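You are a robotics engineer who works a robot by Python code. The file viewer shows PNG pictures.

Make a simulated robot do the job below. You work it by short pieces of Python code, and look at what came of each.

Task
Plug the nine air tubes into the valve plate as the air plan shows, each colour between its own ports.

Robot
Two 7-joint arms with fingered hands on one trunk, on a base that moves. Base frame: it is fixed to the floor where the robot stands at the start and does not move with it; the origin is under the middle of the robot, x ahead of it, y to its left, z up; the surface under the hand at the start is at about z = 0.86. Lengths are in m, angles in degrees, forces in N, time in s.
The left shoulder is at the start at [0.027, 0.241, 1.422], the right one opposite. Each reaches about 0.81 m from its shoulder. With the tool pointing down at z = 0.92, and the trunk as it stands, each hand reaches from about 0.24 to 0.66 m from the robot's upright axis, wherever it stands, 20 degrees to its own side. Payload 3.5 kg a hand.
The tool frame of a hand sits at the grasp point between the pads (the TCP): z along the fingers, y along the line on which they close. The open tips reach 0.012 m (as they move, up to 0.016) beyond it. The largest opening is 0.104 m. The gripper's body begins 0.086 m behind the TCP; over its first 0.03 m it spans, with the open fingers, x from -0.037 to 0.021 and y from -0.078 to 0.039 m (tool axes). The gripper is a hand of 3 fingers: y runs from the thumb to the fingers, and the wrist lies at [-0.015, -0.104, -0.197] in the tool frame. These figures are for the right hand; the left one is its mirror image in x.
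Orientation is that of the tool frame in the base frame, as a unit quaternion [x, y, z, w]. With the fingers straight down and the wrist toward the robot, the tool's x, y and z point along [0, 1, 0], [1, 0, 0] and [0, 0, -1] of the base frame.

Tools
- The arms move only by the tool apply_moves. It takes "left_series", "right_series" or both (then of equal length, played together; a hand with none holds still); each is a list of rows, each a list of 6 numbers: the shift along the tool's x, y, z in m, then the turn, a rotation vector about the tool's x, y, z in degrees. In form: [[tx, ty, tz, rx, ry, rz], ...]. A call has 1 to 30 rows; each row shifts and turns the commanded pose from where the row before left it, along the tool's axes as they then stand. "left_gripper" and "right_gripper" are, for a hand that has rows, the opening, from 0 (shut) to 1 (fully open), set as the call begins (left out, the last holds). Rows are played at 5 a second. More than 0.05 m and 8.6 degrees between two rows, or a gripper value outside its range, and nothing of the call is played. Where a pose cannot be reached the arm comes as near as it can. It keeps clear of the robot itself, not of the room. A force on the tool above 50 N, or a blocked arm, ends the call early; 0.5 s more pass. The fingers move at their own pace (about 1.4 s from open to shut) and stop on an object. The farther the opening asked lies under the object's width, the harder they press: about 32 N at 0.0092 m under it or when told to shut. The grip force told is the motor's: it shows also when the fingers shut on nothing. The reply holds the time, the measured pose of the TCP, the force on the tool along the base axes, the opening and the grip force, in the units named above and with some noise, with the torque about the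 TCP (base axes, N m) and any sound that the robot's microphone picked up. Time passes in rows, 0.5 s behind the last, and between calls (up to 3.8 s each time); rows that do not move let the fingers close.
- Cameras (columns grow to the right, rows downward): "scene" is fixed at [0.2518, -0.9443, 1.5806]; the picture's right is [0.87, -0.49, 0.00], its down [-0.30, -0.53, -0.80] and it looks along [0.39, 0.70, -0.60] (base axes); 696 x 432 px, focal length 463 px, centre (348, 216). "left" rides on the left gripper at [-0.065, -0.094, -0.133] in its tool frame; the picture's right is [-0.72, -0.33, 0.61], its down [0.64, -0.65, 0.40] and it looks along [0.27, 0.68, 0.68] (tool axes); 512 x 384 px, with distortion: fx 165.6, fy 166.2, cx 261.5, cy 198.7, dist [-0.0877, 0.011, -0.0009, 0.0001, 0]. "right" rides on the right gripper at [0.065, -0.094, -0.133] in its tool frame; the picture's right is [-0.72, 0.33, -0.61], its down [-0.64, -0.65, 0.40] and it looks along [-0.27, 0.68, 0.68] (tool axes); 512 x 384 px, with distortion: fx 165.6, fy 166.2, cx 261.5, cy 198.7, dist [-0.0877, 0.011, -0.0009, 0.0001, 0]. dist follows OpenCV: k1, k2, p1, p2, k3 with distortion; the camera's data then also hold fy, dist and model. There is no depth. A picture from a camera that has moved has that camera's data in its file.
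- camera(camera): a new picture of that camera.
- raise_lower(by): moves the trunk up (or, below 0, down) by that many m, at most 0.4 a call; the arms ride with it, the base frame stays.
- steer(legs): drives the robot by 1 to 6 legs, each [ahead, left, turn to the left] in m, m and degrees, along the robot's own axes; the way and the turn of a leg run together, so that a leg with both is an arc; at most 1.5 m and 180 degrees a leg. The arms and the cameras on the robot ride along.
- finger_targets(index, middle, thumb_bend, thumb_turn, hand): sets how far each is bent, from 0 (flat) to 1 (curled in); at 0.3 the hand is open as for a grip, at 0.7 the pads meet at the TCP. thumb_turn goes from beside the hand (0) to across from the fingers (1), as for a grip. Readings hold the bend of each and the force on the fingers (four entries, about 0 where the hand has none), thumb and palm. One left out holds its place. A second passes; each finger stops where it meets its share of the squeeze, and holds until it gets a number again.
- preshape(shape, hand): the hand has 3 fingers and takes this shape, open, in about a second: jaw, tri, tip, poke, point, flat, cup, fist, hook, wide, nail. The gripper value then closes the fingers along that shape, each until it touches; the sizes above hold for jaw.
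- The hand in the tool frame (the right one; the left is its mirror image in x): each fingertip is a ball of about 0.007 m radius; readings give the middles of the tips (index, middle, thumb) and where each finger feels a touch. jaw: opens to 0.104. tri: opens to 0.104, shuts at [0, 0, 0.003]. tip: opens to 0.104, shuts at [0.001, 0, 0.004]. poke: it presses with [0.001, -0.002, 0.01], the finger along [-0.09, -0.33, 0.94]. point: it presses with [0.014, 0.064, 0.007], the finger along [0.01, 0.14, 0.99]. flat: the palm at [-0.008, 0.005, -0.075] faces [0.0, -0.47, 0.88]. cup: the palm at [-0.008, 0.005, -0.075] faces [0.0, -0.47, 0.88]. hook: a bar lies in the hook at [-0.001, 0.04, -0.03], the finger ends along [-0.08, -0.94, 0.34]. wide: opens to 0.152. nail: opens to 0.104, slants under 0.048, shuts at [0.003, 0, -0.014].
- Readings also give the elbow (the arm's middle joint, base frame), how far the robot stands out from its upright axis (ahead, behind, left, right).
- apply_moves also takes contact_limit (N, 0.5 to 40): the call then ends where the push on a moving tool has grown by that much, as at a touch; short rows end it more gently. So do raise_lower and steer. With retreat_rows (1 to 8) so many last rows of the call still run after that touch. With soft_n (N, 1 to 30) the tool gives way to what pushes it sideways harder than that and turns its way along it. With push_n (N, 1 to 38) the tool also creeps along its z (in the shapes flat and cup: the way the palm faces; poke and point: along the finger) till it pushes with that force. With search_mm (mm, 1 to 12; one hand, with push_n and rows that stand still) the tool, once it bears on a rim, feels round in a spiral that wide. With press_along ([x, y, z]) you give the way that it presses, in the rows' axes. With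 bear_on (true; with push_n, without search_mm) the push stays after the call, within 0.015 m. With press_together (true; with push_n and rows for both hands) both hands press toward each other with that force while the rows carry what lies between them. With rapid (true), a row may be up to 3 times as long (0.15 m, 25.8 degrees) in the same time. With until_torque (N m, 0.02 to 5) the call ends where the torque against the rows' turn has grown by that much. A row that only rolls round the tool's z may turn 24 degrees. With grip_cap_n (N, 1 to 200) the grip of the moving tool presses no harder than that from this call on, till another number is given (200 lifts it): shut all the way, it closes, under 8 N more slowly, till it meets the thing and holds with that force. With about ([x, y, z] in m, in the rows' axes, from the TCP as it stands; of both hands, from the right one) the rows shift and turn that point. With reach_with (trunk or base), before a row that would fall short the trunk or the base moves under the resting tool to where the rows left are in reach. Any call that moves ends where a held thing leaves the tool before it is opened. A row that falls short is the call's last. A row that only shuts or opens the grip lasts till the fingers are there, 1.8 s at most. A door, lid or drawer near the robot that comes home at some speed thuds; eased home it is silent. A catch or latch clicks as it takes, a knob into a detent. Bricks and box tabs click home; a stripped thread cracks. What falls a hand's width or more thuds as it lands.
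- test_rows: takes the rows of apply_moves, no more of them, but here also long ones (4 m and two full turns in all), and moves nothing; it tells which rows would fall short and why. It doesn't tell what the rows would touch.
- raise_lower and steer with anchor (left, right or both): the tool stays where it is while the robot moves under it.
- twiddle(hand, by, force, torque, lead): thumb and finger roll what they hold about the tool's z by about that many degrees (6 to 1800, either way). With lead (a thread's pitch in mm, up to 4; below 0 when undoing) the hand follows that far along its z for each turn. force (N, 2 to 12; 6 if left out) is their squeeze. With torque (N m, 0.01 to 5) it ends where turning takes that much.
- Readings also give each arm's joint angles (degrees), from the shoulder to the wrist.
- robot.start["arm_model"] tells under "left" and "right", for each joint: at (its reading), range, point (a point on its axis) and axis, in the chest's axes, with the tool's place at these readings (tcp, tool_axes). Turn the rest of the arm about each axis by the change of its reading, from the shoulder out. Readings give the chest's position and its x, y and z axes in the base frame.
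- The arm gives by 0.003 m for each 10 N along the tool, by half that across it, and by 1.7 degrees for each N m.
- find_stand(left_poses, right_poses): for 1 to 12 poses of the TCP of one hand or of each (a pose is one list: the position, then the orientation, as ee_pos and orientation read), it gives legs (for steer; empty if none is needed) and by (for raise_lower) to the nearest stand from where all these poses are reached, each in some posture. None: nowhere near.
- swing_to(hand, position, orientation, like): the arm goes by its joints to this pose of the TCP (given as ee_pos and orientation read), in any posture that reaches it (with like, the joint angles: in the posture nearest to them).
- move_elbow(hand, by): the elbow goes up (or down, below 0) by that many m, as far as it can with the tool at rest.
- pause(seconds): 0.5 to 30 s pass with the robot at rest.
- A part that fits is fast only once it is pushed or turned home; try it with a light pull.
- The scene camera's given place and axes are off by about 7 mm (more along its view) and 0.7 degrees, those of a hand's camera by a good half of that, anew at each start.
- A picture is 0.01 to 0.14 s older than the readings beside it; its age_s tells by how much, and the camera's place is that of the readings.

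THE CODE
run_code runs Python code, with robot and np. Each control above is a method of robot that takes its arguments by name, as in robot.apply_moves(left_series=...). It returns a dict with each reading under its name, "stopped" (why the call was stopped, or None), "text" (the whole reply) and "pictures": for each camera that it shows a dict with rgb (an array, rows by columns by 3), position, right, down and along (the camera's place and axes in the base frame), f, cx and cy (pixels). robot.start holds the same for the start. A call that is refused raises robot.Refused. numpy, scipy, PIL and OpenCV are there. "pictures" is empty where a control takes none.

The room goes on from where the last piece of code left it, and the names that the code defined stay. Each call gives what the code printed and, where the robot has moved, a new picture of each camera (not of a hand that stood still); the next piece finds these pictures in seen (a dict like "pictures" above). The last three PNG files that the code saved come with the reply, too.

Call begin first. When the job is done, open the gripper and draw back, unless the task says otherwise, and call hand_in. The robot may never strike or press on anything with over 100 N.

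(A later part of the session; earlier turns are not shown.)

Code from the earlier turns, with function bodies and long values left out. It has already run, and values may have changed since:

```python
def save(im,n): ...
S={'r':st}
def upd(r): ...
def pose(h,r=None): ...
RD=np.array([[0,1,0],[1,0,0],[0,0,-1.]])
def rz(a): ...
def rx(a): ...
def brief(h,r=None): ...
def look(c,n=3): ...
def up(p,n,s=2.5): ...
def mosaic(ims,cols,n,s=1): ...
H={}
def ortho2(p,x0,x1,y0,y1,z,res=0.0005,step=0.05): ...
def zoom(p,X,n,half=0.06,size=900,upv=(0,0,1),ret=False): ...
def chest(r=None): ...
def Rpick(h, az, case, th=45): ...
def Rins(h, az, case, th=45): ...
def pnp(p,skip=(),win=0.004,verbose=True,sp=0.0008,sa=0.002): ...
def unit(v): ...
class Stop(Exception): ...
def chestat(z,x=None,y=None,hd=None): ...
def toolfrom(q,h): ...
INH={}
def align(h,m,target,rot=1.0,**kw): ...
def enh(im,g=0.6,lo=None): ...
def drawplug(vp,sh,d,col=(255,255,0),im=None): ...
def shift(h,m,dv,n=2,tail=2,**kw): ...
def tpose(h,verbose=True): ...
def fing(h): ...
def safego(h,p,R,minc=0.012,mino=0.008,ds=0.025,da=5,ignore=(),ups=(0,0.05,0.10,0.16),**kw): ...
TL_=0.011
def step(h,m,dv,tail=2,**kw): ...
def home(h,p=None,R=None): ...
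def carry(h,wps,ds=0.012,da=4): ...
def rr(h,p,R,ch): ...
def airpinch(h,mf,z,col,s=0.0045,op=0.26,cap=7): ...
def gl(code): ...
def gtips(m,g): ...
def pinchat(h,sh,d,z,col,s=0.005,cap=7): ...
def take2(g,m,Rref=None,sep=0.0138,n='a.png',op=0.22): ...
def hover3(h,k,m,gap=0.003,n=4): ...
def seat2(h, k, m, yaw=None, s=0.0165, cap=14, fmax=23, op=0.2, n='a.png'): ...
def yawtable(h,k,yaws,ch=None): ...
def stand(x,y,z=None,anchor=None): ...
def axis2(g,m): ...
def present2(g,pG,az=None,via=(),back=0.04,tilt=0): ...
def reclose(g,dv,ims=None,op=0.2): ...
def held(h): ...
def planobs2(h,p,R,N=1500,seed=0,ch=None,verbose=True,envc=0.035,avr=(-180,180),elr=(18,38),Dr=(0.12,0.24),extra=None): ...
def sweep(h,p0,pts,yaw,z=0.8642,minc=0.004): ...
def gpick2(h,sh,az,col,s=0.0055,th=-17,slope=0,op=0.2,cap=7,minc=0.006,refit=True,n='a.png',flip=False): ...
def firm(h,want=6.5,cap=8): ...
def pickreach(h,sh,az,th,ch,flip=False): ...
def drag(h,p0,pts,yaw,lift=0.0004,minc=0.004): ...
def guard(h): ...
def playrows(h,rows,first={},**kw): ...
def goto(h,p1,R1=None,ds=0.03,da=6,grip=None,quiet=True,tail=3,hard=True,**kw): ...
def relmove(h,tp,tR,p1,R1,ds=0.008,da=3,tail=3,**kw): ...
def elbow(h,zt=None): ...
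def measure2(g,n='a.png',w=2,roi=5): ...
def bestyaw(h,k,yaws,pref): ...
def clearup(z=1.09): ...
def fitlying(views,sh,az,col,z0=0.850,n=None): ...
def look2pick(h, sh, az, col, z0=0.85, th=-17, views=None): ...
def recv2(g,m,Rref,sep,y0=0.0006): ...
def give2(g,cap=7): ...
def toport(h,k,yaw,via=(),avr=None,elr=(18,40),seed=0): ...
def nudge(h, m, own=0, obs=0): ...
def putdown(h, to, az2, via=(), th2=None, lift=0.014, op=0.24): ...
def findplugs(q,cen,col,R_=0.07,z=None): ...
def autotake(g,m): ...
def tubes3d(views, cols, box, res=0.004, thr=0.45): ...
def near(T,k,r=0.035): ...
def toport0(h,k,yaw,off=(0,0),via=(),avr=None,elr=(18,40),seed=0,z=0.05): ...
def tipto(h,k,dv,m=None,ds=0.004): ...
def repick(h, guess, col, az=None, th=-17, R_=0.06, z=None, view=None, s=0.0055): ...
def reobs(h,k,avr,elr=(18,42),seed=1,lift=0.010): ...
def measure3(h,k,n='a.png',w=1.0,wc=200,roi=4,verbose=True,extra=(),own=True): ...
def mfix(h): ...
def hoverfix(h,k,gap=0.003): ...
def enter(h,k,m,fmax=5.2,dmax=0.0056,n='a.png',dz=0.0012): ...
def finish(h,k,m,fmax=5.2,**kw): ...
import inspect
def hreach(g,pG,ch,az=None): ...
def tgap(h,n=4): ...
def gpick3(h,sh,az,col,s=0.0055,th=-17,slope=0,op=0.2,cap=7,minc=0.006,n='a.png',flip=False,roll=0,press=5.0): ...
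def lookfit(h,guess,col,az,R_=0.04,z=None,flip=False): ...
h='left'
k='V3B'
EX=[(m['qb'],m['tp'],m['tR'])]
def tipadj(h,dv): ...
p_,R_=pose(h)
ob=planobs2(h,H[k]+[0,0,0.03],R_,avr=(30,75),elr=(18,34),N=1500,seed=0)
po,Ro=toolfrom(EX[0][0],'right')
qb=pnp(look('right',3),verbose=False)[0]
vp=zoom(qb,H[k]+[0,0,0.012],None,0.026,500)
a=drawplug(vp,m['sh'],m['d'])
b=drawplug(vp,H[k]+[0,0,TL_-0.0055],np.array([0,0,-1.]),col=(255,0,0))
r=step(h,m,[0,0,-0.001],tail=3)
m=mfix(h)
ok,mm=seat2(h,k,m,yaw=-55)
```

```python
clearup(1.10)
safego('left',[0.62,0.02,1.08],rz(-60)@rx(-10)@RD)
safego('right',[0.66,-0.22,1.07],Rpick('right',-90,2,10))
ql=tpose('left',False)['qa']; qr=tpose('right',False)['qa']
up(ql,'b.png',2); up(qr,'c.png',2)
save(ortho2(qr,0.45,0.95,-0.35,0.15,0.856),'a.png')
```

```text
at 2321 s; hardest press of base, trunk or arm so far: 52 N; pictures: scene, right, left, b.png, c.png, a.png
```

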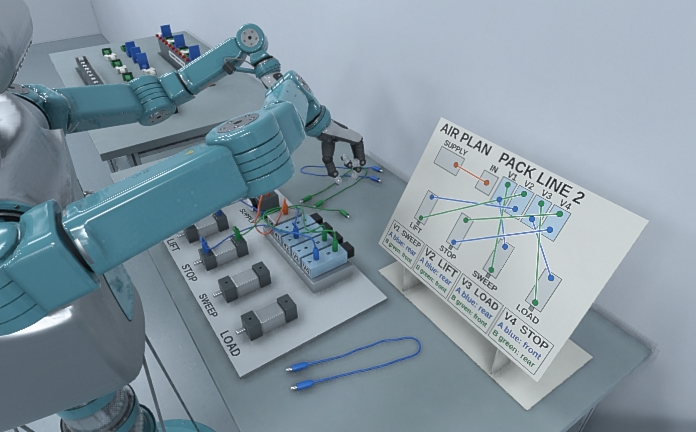

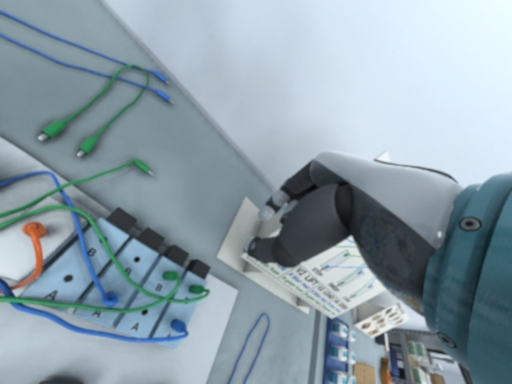

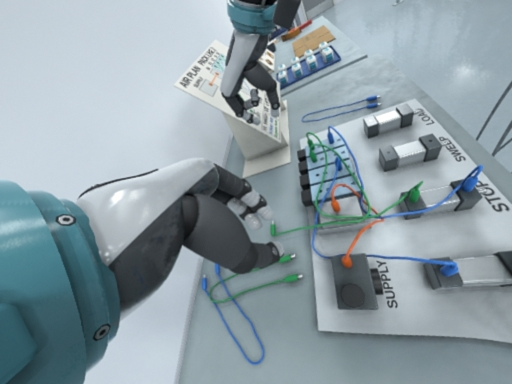

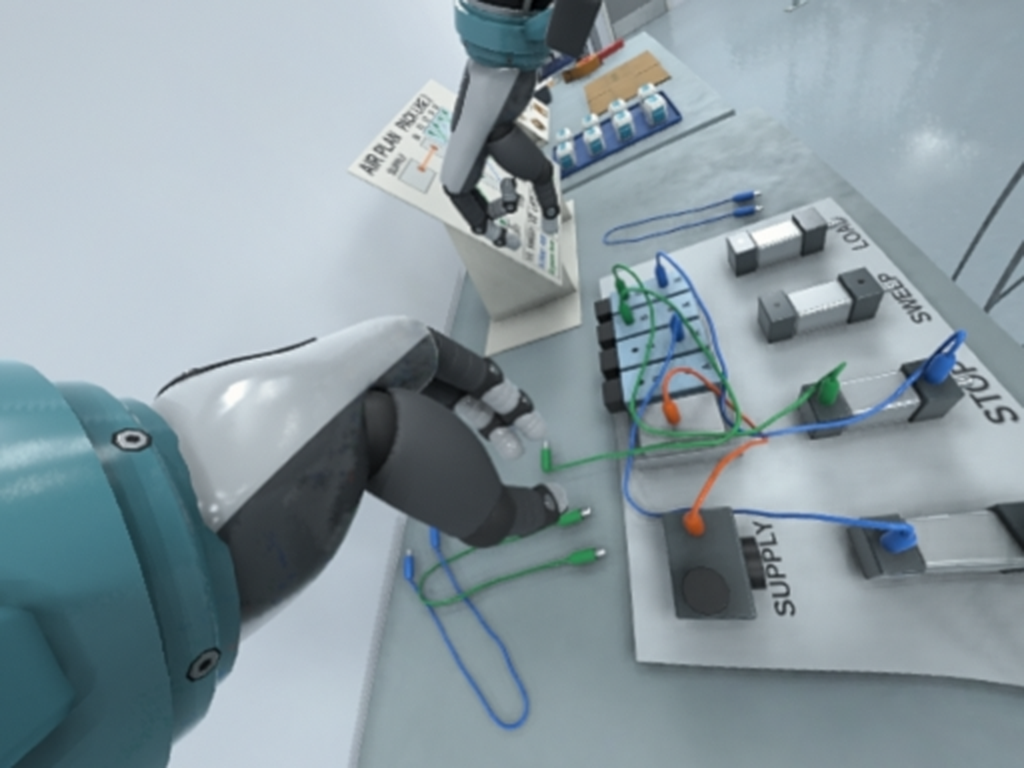

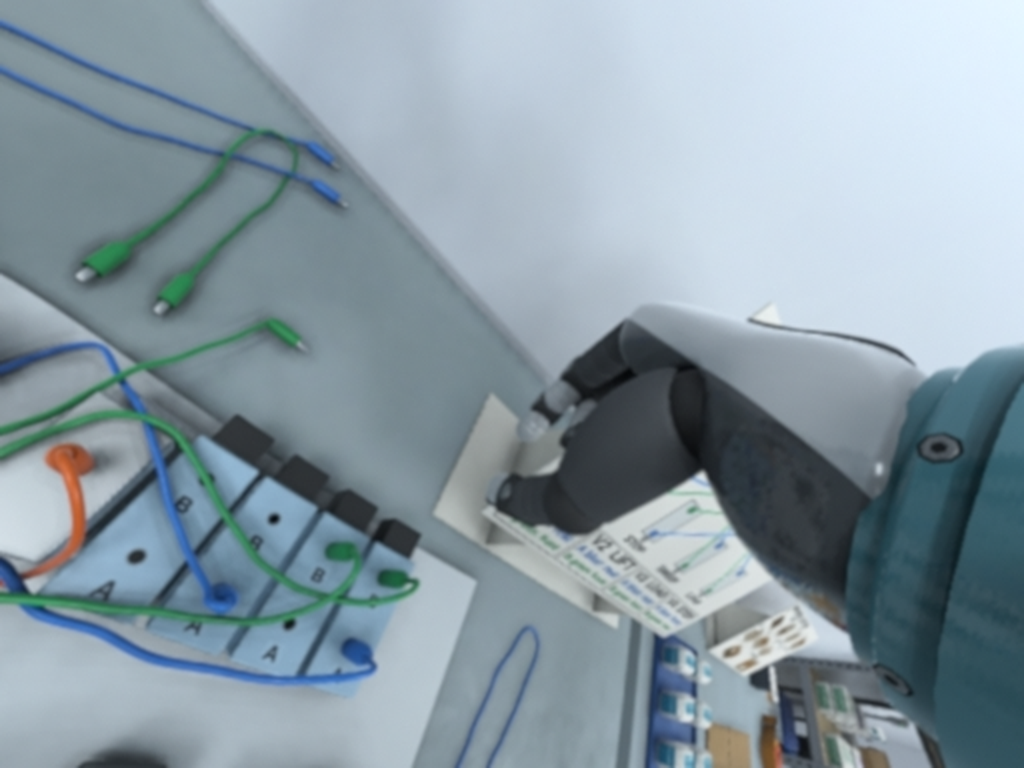

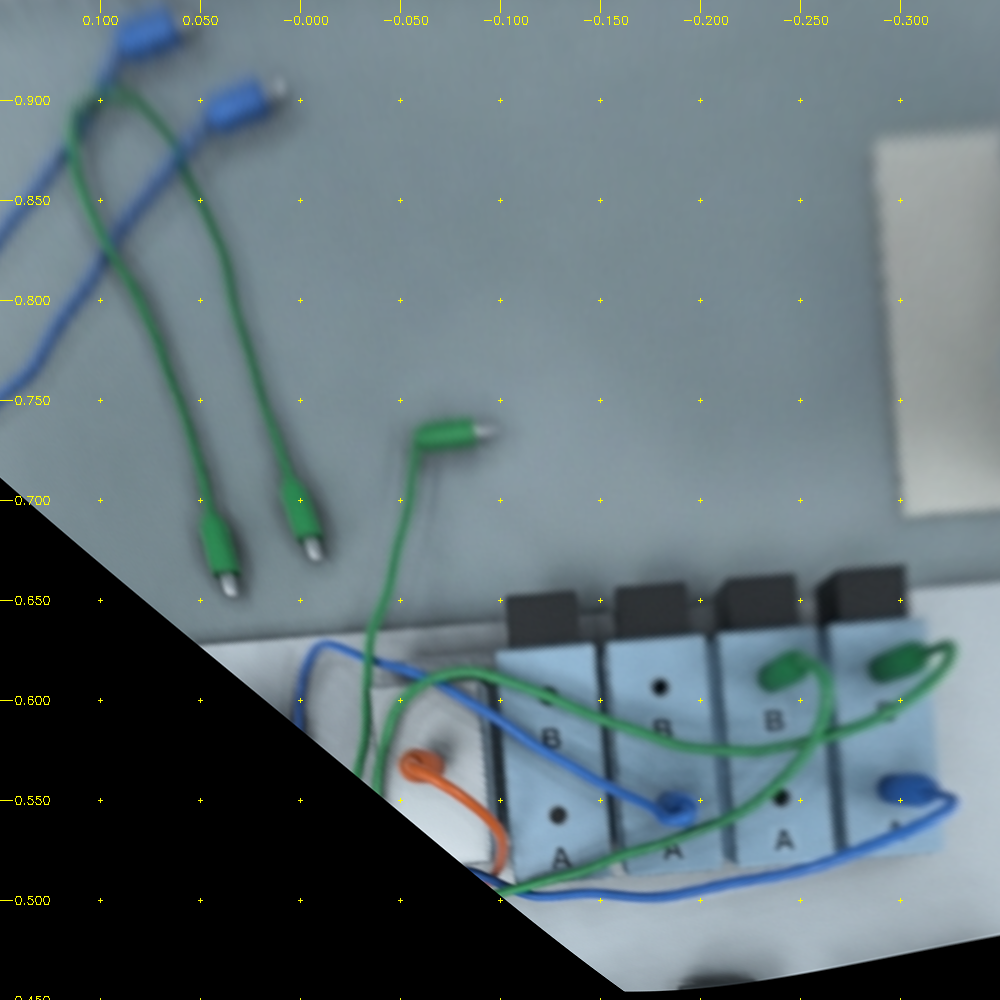

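```python
for base in [(0.05,-0.22,1.25),(0.05,-0.14,1.25),(0.07,-0.14,1.22),(0.07,-0.08,1.22)]:
    print(base,pickreach('right',(0.733,-0.087),-87,-17,chestat(base[2],base[0],base[1])))
for base in [(-0.10,-0.35,1.27,0),(-0.10,-0.45,1.27,0),(-0.05,-0.35,1.27,0),(-0.10,-0.25,1.27,-20),(-0.05,-0.25,1.27,-20)]:
    print(base,[(a,b) for a,b,c,d in yawtable('left','LOf',range(-120,31,15),chestat(base[2],base[0],base[1],base[3]))])
print([(a,c,d) for a,b,c,d in yawtable('left','LOf',range(-120,31,15))])
```

```text
(0.05, -0.22, 1.25) -1
(0.05, -0.14, 1.25) -1
(0.07, -0.14, 1.22) 13
(0.07, -0.08, 1.22) 23
(-0.1, -0.35, 1.27, 0) [(-120, 33), (-105, 38), (-90, 42), (-75, 49), (-60, 49), (-45, 42), (-30, 38), (-15, 30), (0, 21), (15, 14), (30, 9)]
(-0.1, -0.45, 1.27, 0) [(-120, 30), (-105, 49), (-90, 43), (-75, 48), (-60, 44), (-45, 38), (-30, 34), (-15, 32), (0, 24), (15, 16), (30, 12)]
(-0.05, -0.35, 1.27, 0) [(-120, 37), (-105, 43), (-90, 47), (-75, 43), (-60, 37), (-45, 33), (-30, 30), (-15, 24), (0, 16), (15, 12), (30, 8)]
(-0.1, -0.25, 1.27, -20) [(-120, 52), (-105, 46), (-90, 49), (-75, 43), (-60, 38), (-45, 35), (-30, 29), (-15, 20), (0, 14), (15, 10), (30, 6)]
(-0.05, -0.25, 1.27, -20) [(-120, 43), (-105, 45), (-90, 38), (-75, 32), (-60, 28), (-45, 26), (-30, 23), (-15, 16), (0, 12), (15, 9), (30, 5)]
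[(-120, 8.3, 'cyl'), (-105, 8.3, 'cyl'), (-90, 8.3, 'cyl'), (-75, 8.3, 'cyl'), (-60, 8.3, 'cyl'), (-45, 8.3, 'cyl'), (-30, 8.3, 'cyl'), (-15, 8.3, 'cyl'), (0, 8.3, 'cyl'), (15, 8.3, 'cyl'), (30, 8.3, 'cyl')]
at 2321 s; hardest press of base, trunk or arm so far: 52 N; pictures: none, as the robot has not moved
```

```python
home('left',[0.54,0.10,1.13],Rins('left',-90,2,60))
stand(0.068,-0.02,1.22)
s2,a2=lookfit('right',(0.733,-0.087),'g',-87)
gpick3('right',s2,a2,'g',roll=1)
firm('right',want=6.0); print(tgap('right'))
```

```text
steer None [0.07, -0.026, -0.2]
trunk None
[0.111, -0.0232, 1.2179] [0.5571, 0.295, 1.0951] [0.6767, -0.0264, 1.0386]
pnp 0 [([0.734, -0.088, 0.856], -79, 362)]
[ 0.7334 -0.0887  0.8562] -81.2 0.08
touch True [ 0.2 -0.9  0.7] [3.6, 0.1, 0.0, 0.0, 0.0, 0.0] [1.3, -1.6, 3.3]
light [4.8, 0.0, 0.0, 0.0, 1.6, 0.0] [0.98, 0.3, 3.5]
pressed 2 [7.4, 0.0, 0.0, 0.0, 1.6, 0.0] [1.51, -0.7, 6.27]
tips=[[0.0008, 0.0112, 0.0045], [-0.0079, -0.0035, -0.0545], [0.0006, -0.0124, 0.0032]] ff=[2.3, 0.0, 0.0, 0.1, 2.7, 0.1] g=2.9 w=0.0081 F=[0.1, -0.3, -0.1]
contact offset mm (index,thumb) [1.3 0.9] plug offset ~2.2 gap 23.6 Tn [5.4 3.8] Cn [4.1 2.9] Ty [ 5.9 -6. ] [2.3, 0.0, 0.0, 0.0, 2.6, 0.1]
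gap,force (23.6, 2.5)
firm 14.0 tips=[[0.0004, 0.0099, 0.004], [-0.0083, -0.0022, -0.0589], [0.0012, -0.0118, 0.0031]] ff=[5.5, 0.0, 0.0, 0.1, 5.7, 0.0] g=6.2 w=0.0084 F=[-0.7, 0.3, 0.0]
(21.7, 5.7)
at 2349 s; hardest press of base, trunk or arm so far: 52 N; pictures: scene, right, left, b.png, a.png
```

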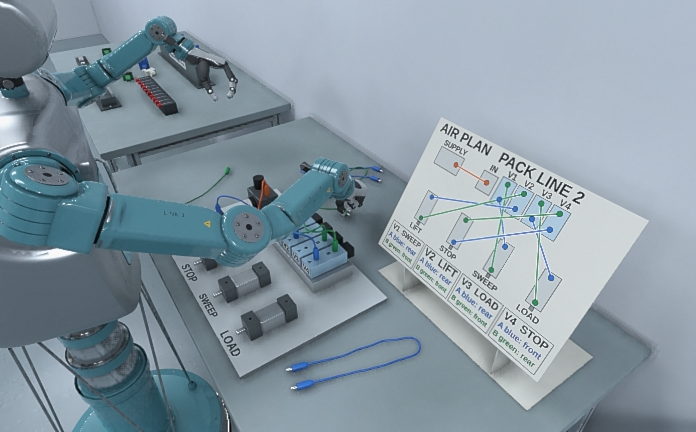

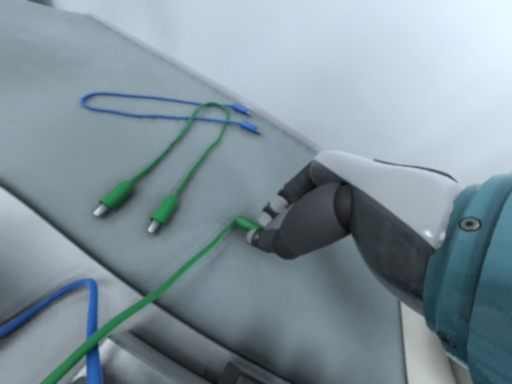

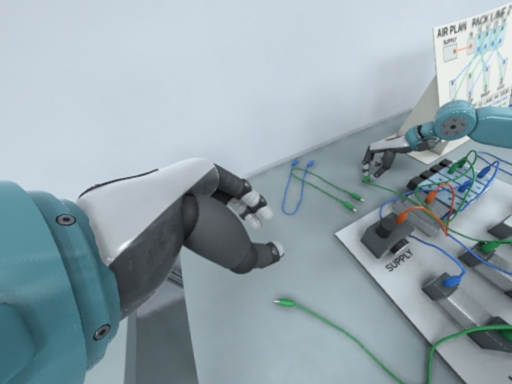

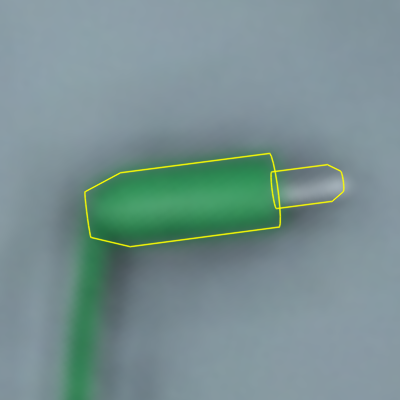

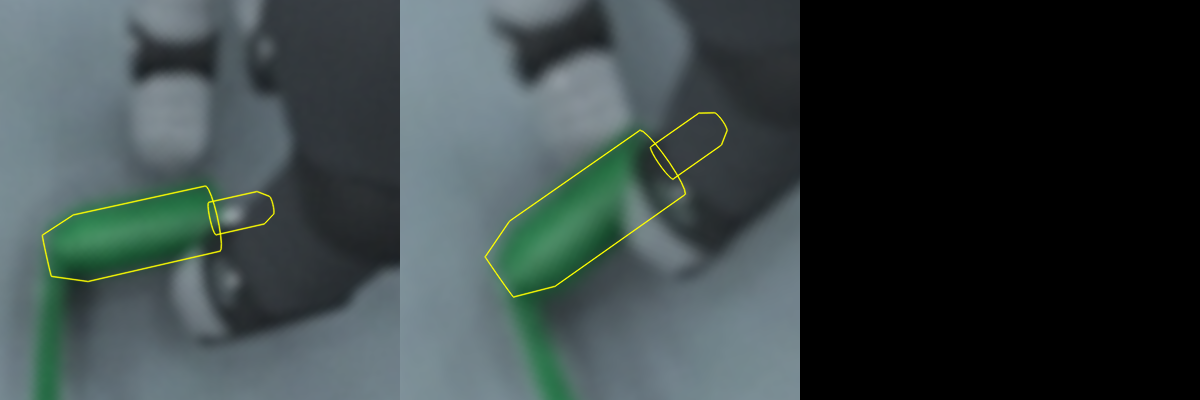

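```python
R0=pose('right')[1]
carry('right',[(np.array([0.725,-0.08,0.91]),R0),(np.array([0.69,-0.08,0.99]),R0)])
stand(0.05,-0.15,1.26,anchor='right')
print(tgap('right'))
m=present2('right',[0.61,-0.17,1.06],az=100,via=[(np.array([0.65,-0.12,1.05]),Rins('right',100,2,60))],back=0.05)
print(tgap('right'))
qg=look('right',2); qr=look('left',2)
mosaic([enh(zoom(q,m['sh']+[0,0,0.03],None,0.07,600)['rgb']) for q in (pnp(qg,verbose=False)[0],pnp(qr,verbose=False)[0])],2,'b.png')
```

```text
carried [5.5, 0.2, 0.0, 0.1, 5.7, 0.1] [-0.5, -0.1, -0.6]
trunk None
steer None [0.0471, -0.1506, -0.1]
[0.0826, -0.1492, 1.2586] [0.5374, 0.1681, 1.1352] [0.689, -0.0839, 0.9885]
(22.1, 5.8)
carried [5.3, 0.1, 0.0, 0.0, 5.6, 0.0] [-0.2, -0.4, -0.8]
pnp 4 12 rms 0.17 giver frame [-3.6  0.1  4.4] [-0.924  0.028 -0.381] off 3.5 | in receiver [ 0.9 -3.  54.1] [0.025 0.095 0.995]
tips=[[0.0013, 0.0108, 0.0038], [-0.0083, -0.0022, -0.0589], [0.0002, -0.0111, 0.003]] ff=[5.2, 0.1, 0.1, 0.0, 5.4, 0.0] g=6.1 w=0.0077 F=[0.6, -0.6, -0.1]
(21.9, 5.4)
at 2373 s; hardest press of base, trunk or arm so far: 52 N; pictures: scene, right, left, a.png, b.png
```

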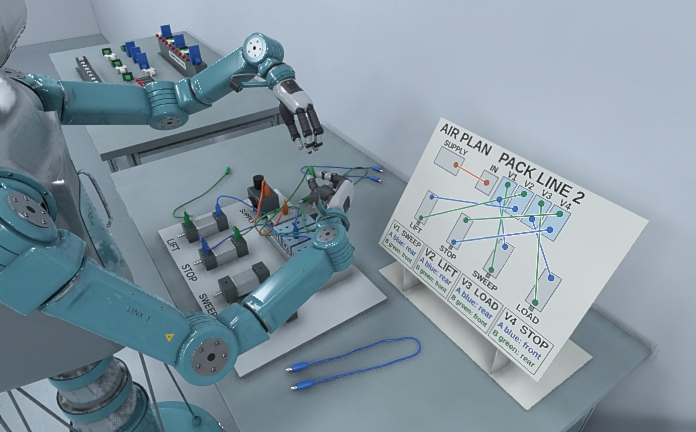

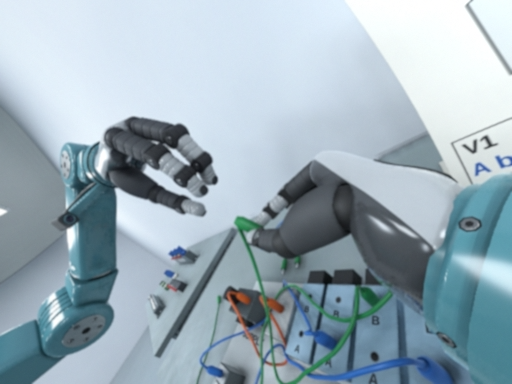

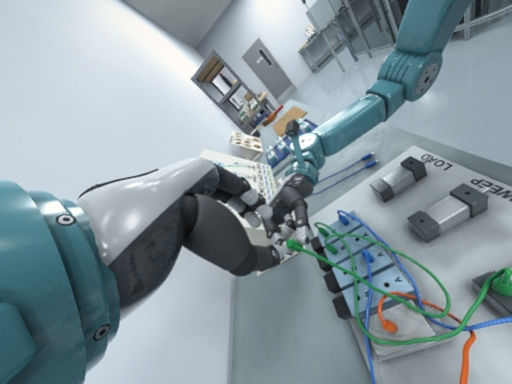

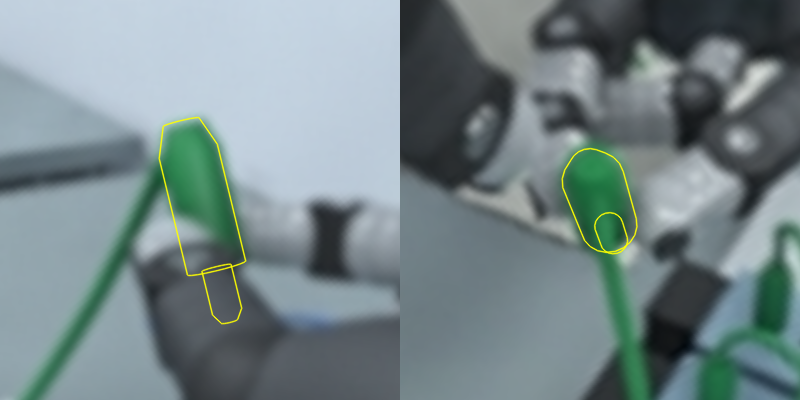

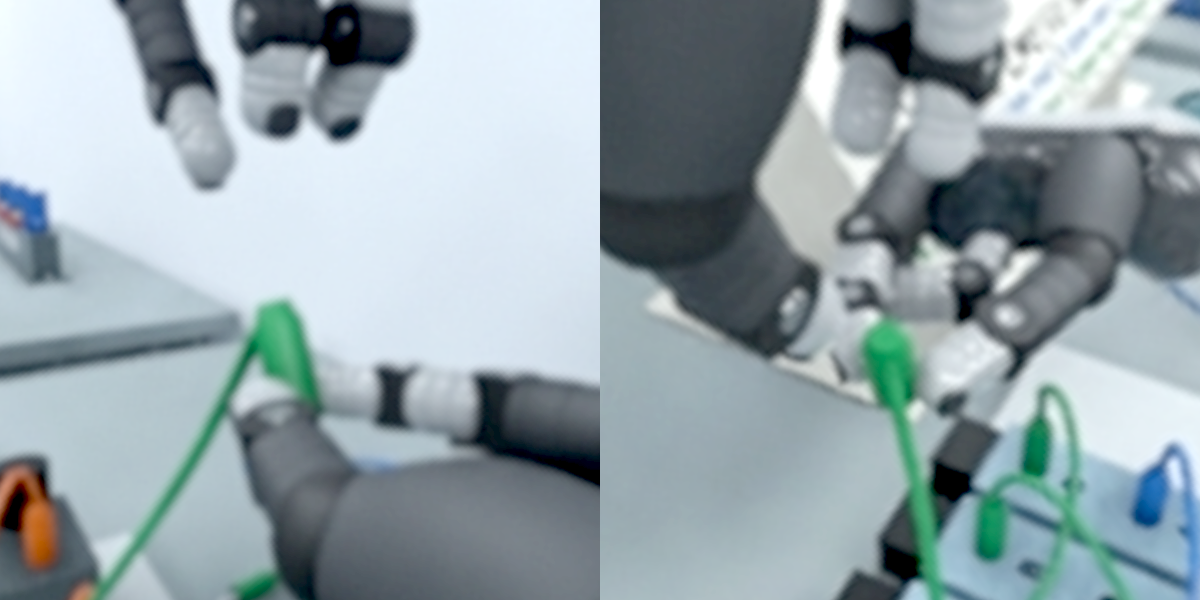

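```python
ok=autotake('right',m)
```

```text
pnp 4 12 rms 0.17 giver frame [-3.5  0.   4.4] [-0.926  0.029 -0.377] off 3.5 | in receiver [ 2.7 -0.3 34.5] [-0.001 -0.006  1.   ]
at [-0.1  0.1 -0.4] ff [0.0, 0.0, 0.0, 0.0, 0.1, 0.2] [5.1, 0.0, 0.0, 0.0, 5.4, 0.0]
recv tips=[[-0.0091, 0.0083, 0.0031], [0.0082, 0.011, 0.004], [0.0006, -0.0105, 0.0027]] ff=[0.9, 1.9, 0.1, 0.1, 3.2, 0.0] g=2.7 w=0.0052 F=[-0.4, 0.6, 0.8] [ 0.8  1.5 12. ]
giver tips=[[0.0013, 0.0108, 0.0038], [-0.0083, -0.0022, -0.0589], [0.0002, -0.0111, 0.003]] ff=[5.4, 0.1, 0.1, 0.0, 5.6, 0.0] g=6.4 w=0.0077 F=[0.7, -0.4, 0.1]
grip ok [ 0.8  1.5 12. ] 0.3
at 2381 s; hardest press of base, trunk or arm so far: 52 N; pictures: scene, left, a.png
```

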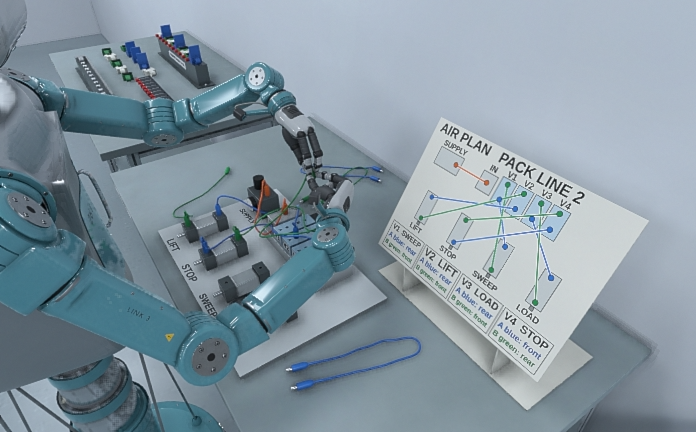

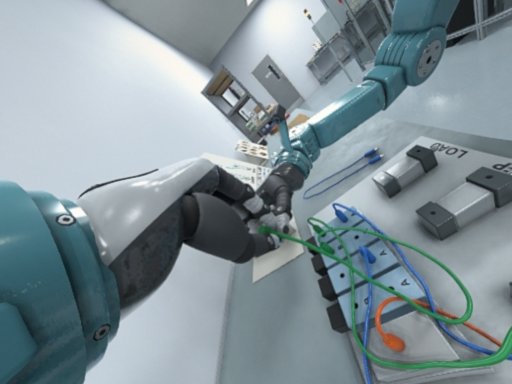

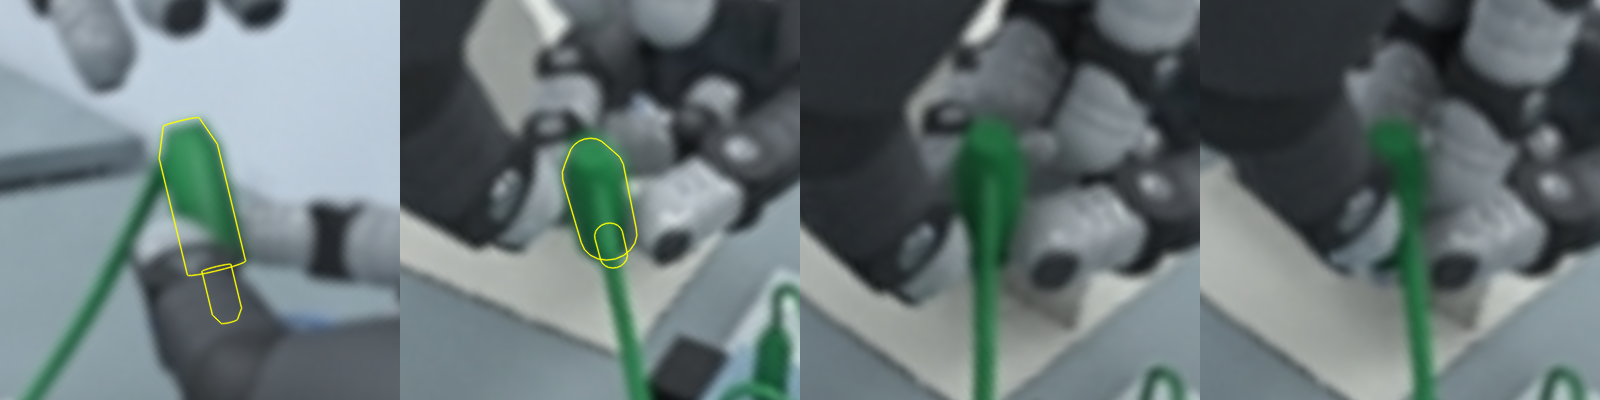

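```python
give2('right')
safego('right',[0.52,-0.42,1.13],Rins('right',90,2,45))
Rl=rz(-75)@RD
carry('left',[(np.array([0.58,-0.20,1.10]),Rl)])
stand(0.02,-0.27,1.27,anchor='left')
print(brief('left'),brief('right'))
carry('left',[(np.array([0.54,-0.30,1.10]),Rl)])
stand(-0.02,-0.40,1.27,anchor='left')
print(brief('left'),brief('right'))
```

```text
recv tips=[[-0.0089, 0.0066, 0.0043], [0.0084, 0.0099, 0.0035], [-0.0003, -0.0099, 0.0031]] ff=[2.5, 4.3, 0.0, 0.0, 6.1, 0.0] g=7.3 w=0.0033 F=[-0.4, -0.9, -0.1] [ 1.1  1.3 11.3]
carried [2.5, 4.5, 0.0, 0.0, 6.2, 0.0] [-0.1, -0.4, 0.5]
steer None [0.0176, -0.2735, 0.1]
[0.0545, -0.2707, 1.2595] [0.5805, -0.2023, 1.1011] [0.4936, -0.5359, 1.1306]
left p=[ 0.5805 -0.2023  1.1011] F=[0.4, 0.0, -0.1] w=0.0032 g=6.9 q=[76.0, 18.6, -46.1, 73.8, 78.6, -86.5, -30.3] stop=None right p=[ 0.4936 -0.5359  1.1306] F=[0.6, 0.0, -0.2] w=0.0232 g=0.0 q=[27.9, 65.1, -7.0, 115.0, 89.6, -61.0, 43.3] stop=None
carried [2.6, 4.6, 0.1, 0.0, 5.9, 0.0] [-0.1, 0.1, 0.1]
steer None [-0.0143, -0.3956, -0.4]
[0.0168, -0.3974, 1.2589] [0.5402, -0.3002, 1.0981] [0.4547, -0.6631, 1.1295]
left p=[ 0.5402 -0.3002  1.0981] F=[-0.7, 0.2, 0.2] w=0.0032 g=6.7 q=[74.3, 22.1, -43.8, 76.0, 79.4, -88.2, -32.1] stop=None right p=[ 0.4547 -0.6631  1.1295] F=[0.2, 0.6, 0.0] w=0.0232 g=0.0 q=[27.9, 65.1, -7.0, 115.0, 89.6, -61.0, 43.3] stop=None
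at 2402 s; hardest press of base, trunk or arm so far: 52 N; pictures: scene, right, left
```

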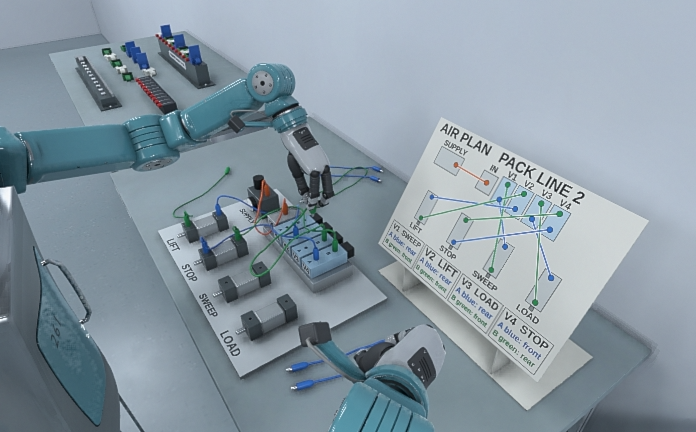

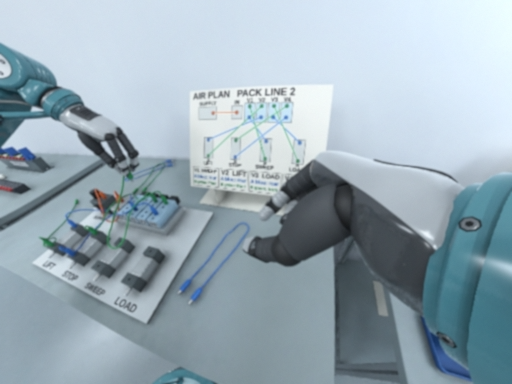

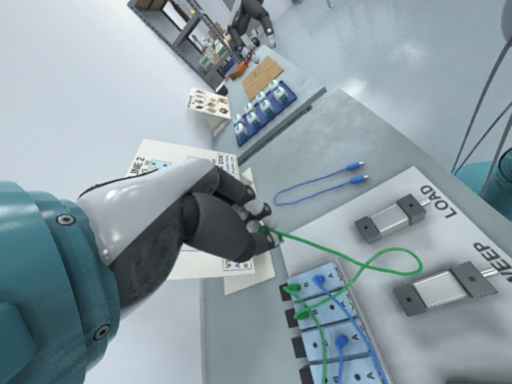

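```python
Rl2=rz(-85)@rx(0)@RD
for p in [(0.55,-0.45,1.06),(0.54,-0.53,1.04),(0.52,-0.57,1.03)]:
    print(p,rr('left',np.array(p),Rl2,chest()),rr('left',np.array(p),Rl2,chestat(1.26,-0.014,-0.48)),rr('left',np.array(p),Rl2,chestat(1.26,-0.014,-0.40,-15)))
p_,R_=pose('right'); safego('right',[0.36,-0.72,1.14],Rins('right',70,2,45))
carry('left',[(np.array([0.55,-0.43,1.06]),Rl2)])
print(brief('right'))
```

```text
(0.55, -0.45, 1.06) 23 36 51
(0.54, -0.53, 1.04) 7 26 37
(0.52, -0.57, 1.03) 4 23 32
carried [2.7, 4.9, 0.0, 0.0, 6.0, 0.0] [0.1, -1.2, -0.8]
right p=[ 0.3603 -0.7214  1.1415] F=[-0.6, 1.2, 0.9] w=0.0232 g=0.1 q=[-15.8, 54.4, 47.0, 139.2, 79.6, -72.3, 60.7] stop=None
at 2407 s; hardest press of base, trunk or arm so far: 52 N; pictures: scene, right, left
```

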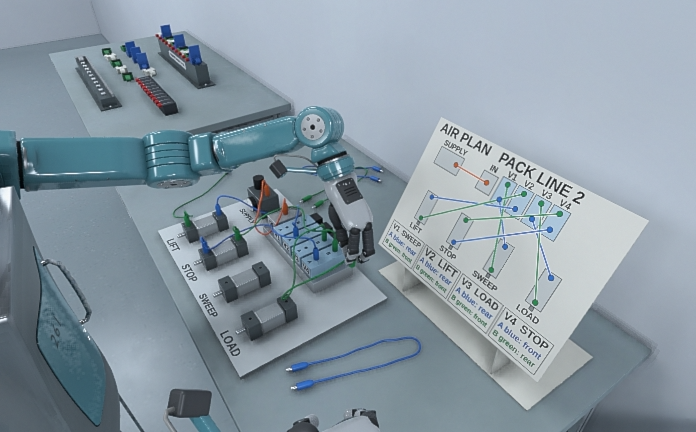

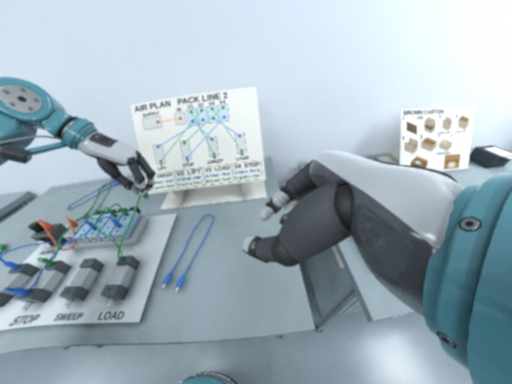

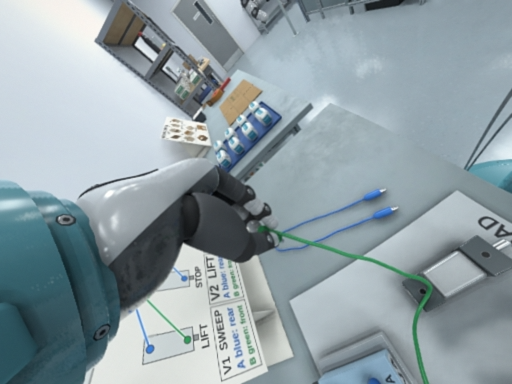

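```python
def stand2(x,y,z=None,hd=0,anchor=None):
    b=S['r']['robot x, y, heading']; kw={'anchor':anchor} if anchor else {}
    if z is not None and z>S['r']['chest position'][2]+0.015: r=upd(robot.raise_lower(by=float(z-S['r']['chest position'][2]),**kw)); print('trunk',r['stopped'])
    dv=rz(-b[2])@np.array([x-b[0],y-b[1],0]); dh=hd-b[2]; legs=[]
    if np.linalg.norm(dv)>0.012: legs.append([float(dv[0]),float(dv[1]),0.0])
    if abs(dh)>1.5: legs.append([0.0,0.0,float(dh)])
    for L in legs:
        r=upd(robot.steer(legs=[L],**kw)); print('steer',r['stopped'],r['robot x, y, heading'])
        if r['stopped']: raise Stop(r['stopped'])
    if z is not None and z<S['r']['chest position'][2]-0.015: r=upd(robot.raise_lower(by=float(z-S['r']['chest position'][2]),**kw)); print('trunk',r['stopped'])
    print(S['r']['chest position'],S['r']['left_ee_pos'],S['r']['right_ee_pos'])
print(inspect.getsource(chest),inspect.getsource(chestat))
stand2(-0.03,-0.45,None,0,anchor='both')
for p in [(0.55,-0.49,1.04),(0.55,-0.525,1.02)]:
    carry('left',[(np.array(p),rz(-85)@rx(8)@RD if False else Rl2)])
qr=look('right',2); up(qr,'a.png',2)
```

```text
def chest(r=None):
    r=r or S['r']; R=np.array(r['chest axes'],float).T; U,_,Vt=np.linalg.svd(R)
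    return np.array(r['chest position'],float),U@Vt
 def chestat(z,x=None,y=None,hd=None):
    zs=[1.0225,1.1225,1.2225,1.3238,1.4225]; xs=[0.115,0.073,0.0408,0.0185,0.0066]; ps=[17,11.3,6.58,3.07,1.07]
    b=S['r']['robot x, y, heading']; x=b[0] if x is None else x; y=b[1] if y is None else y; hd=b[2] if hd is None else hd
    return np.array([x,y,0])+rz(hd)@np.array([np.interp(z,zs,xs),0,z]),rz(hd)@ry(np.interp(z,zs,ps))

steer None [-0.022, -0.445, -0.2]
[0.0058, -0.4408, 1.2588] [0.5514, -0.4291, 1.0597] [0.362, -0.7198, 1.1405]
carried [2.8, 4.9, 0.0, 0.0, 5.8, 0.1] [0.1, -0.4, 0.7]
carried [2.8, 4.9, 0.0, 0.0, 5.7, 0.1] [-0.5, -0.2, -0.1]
at 2411 s; hardest press of base, trunk or arm so far: 52 N; pictures: scene, left, a.png
```

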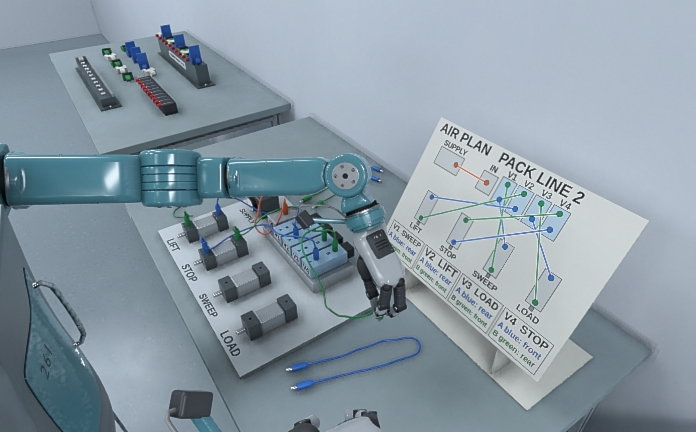

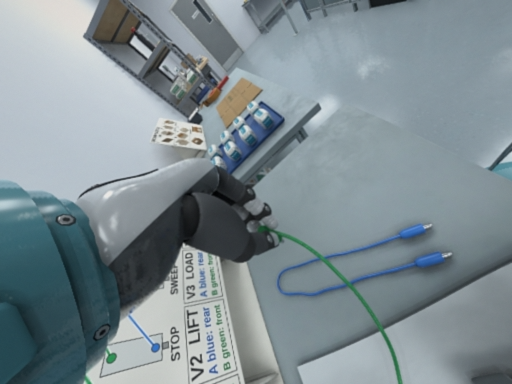

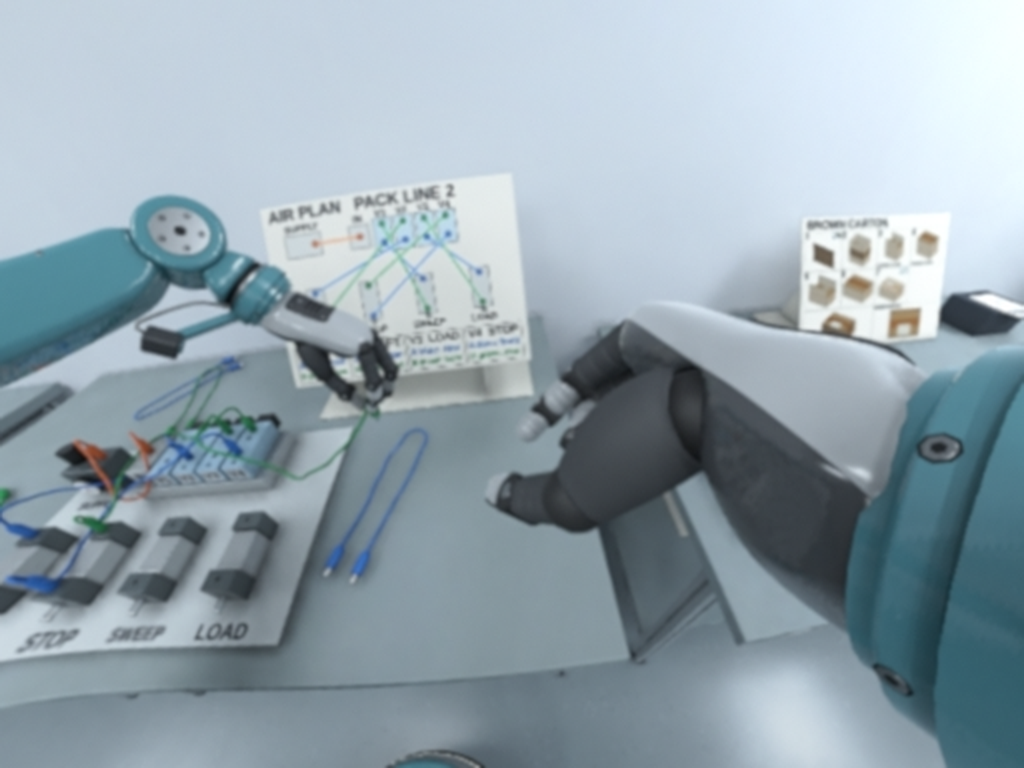

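```python
carry('left',[(np.array([0.47,-0.51,1.0]),Rl2)])
stand2(-0.09,-0.44,1.27,0,anchor='both')
h='left';k='LOf'
print(yawtable(h,k,range(-105,-29,15)))
m=toport0(h,k,-75,via=[(np.array([0.40,-0.46,0.99]),rz(-80)@RD)],avr=(10,140),z=0.055)
```

```text
carried [2.7, 4.9, 0.0, 0.0, 5.6, 0.0] [-0.2, -1.0, -0.6]
steer None [-0.0918, -0.4354, -0.1]
[-0.0631, -0.4376, 1.2589] [0.4693, -0.5094, 1.0022] [0.3623, -0.7213, 1.1395]
[(-105, 51, 8.3, 'cyl'), (-90, 43, 8.3, 'cyl'), (-75, 47, 8.3, 'cyl'), (-60, 41, 8.3, 'cyl'), (-45, 36, 8.3, 'cyl'), (-30, 32, 8.3, 'cyl')]
obs score 0.423 av 44 (own -41) el 37 D 0.168 nf 7 margin 41 [ 0.402  -0.4469  0.9009] [ 0.06 -0.1  -0.99] 303
carried [2.8, 5.0, 0.0, 0.1, 5.9, 0.1] [0.0, 0.8, -0.1]
pnp 9 6 d [-0.053  0.108 -0.993] rms 0.074 inhand [ 1.9  0.2 24.3] [-0.025 -0.112  0.993] circ [ 0.9  2.3 10.7] tip-hole [-4.   3.7 20.9]
at 2426 s; hardest press of base, trunk or arm so far: 52 N; pictures: scene, right, left, a.png
```

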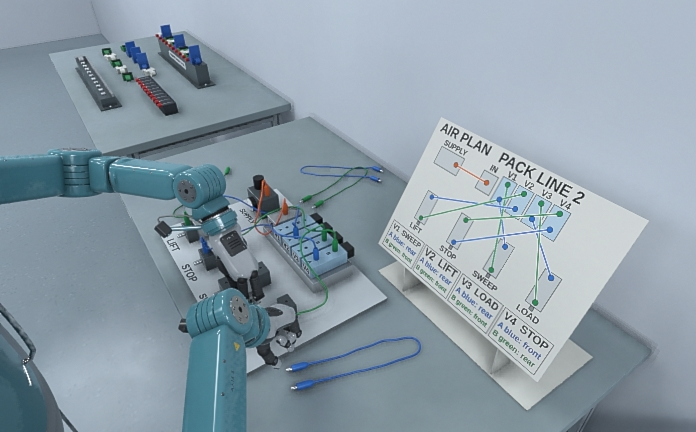

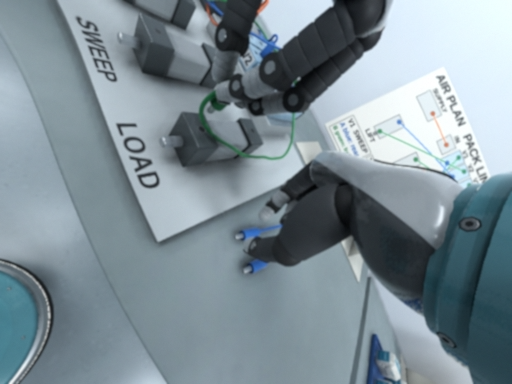

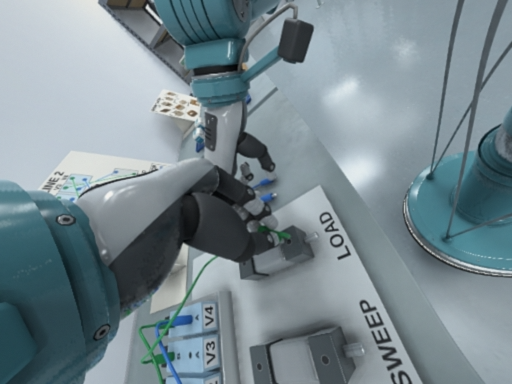

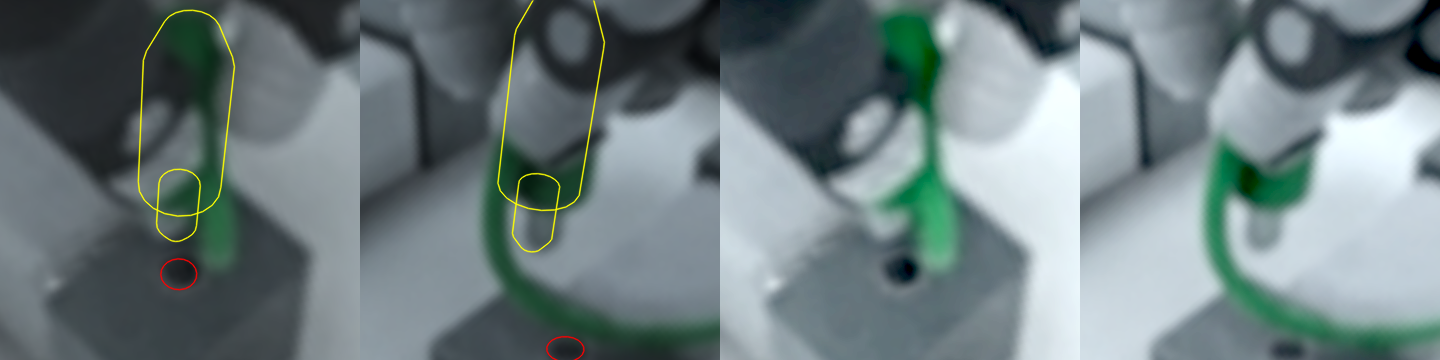

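```python
m=nudge(h,m,own=0.4,obs=1.5)
m['sh']=m['sh']+0.6*1.7e-3*unit(np.cross(unit(m['tip']-m['qb']['position']),[0,0,1])); m['d']=unit(m['tip']-m['sh']); INH[h]=(m['tR'].T@(m['sh']-m['tp']),m['tR'].T@m['d']); print(m['d'])
align(h,m,H[k]+[0,0,0.011],rot=1.0)
keep=INH[h]
m=measure3(h,k,roi=3,n='a.png',w=2); print(fing(h))
```

```text
tip-hole [-3.1  2.5 20.9]
[-0.069   0.107  -0.9919]
pnp 7 6 d [-0.035 -0.04  -0.999] rms 0.153 inhand [ 0.7  1.  25.2] [-0.081 -0.084  0.993] circ [ 0.9  2.2 10.7] tip-hole [-1.9 -0.9 10.2]
tips=[[-0.0089, 0.0066, 0.0043], [0.0081, 0.0101, 0.0053], [-0.001, -0.0083, 0.0031]] ff=[2.9, 5.2, 0.0, 0.0, 5.9, 0.0] g=7.0 w=0.0028 F=[-1.2, 0.3, 0.4]
at 2427 s; hardest press of base, trunk or arm so far: 52 N; pictures: scene, left, a.png
```

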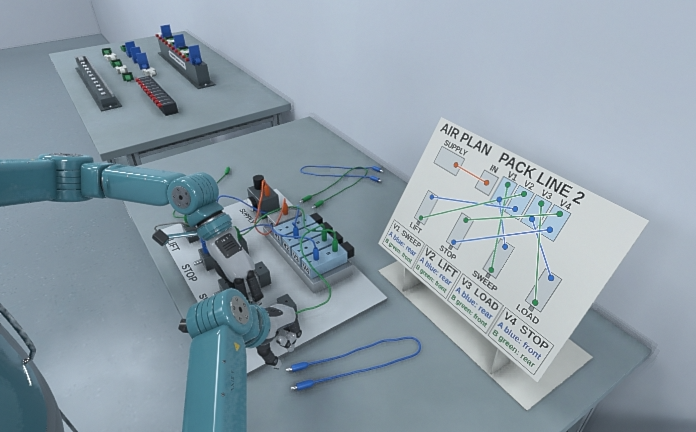

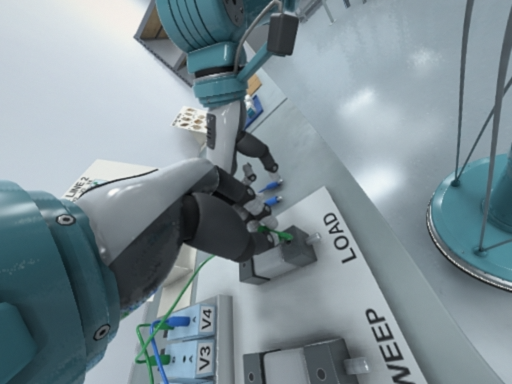

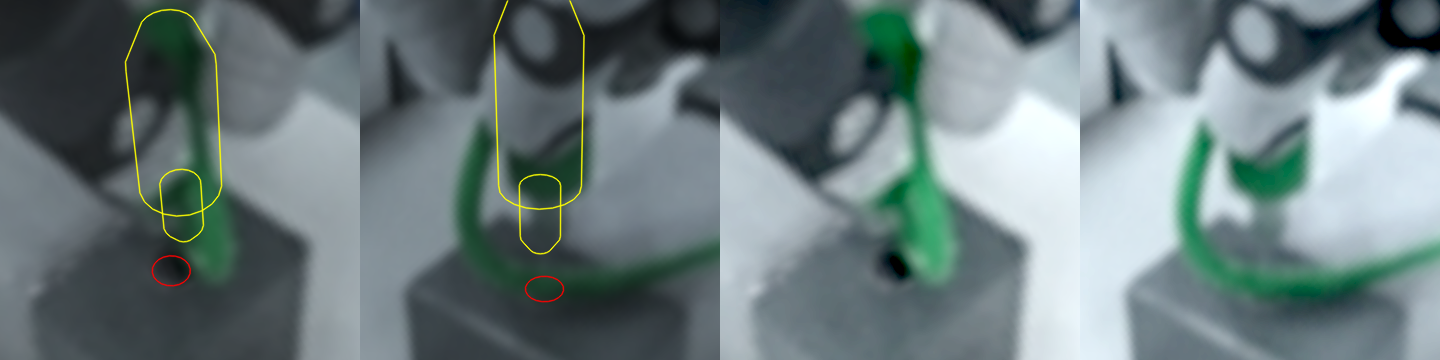

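```python
INH[h]=keep
m=mfix(h); print(np.round((m['tip']-H[k])*1e3,1),m['d'])
tipto(h,k,[0,0,2.5]); print(S['r']['left_force'])
tipto(h,k,[-6,-9,2.0],ds=0.003); print(S['r']['left_force'])
tipto(h,k,[0,0,4],ds=0.004)
m=measure3(h,k,roi=3,n='a.png',w=2); print(fing(h))
```

```text
[ 0.4 -0.5 11.1] [-0.0045  0.0001 -1.    ]
[0.1, 0.0, 0.3]
[0.7, 0.3, 1.7]
pnp 7 6 d [-0.064  0.052 -0.997] rms 0.170 inhand [-2.  -1.  21.7] [-0.085 -0.18   0.98 ] circ [ 1.3  2.2 11.4] tip-hole [-5.8  2.6  4.9]
tips=[[-0.0095, 0.006, 0.0043], [0.0093, 0.0103, 0.0059], [-0.0007, -0.0091, 0.0033]] ff=[3.2, 7.0, 0.1, 0.0, 7.4, 0.1] g=7.0 w=0.0 F=[-0.6, 0.1, 0.9]
at 2432 s; hardest press of base, trunk or arm so far: 52 N; pictures: scene, left, a.png
```

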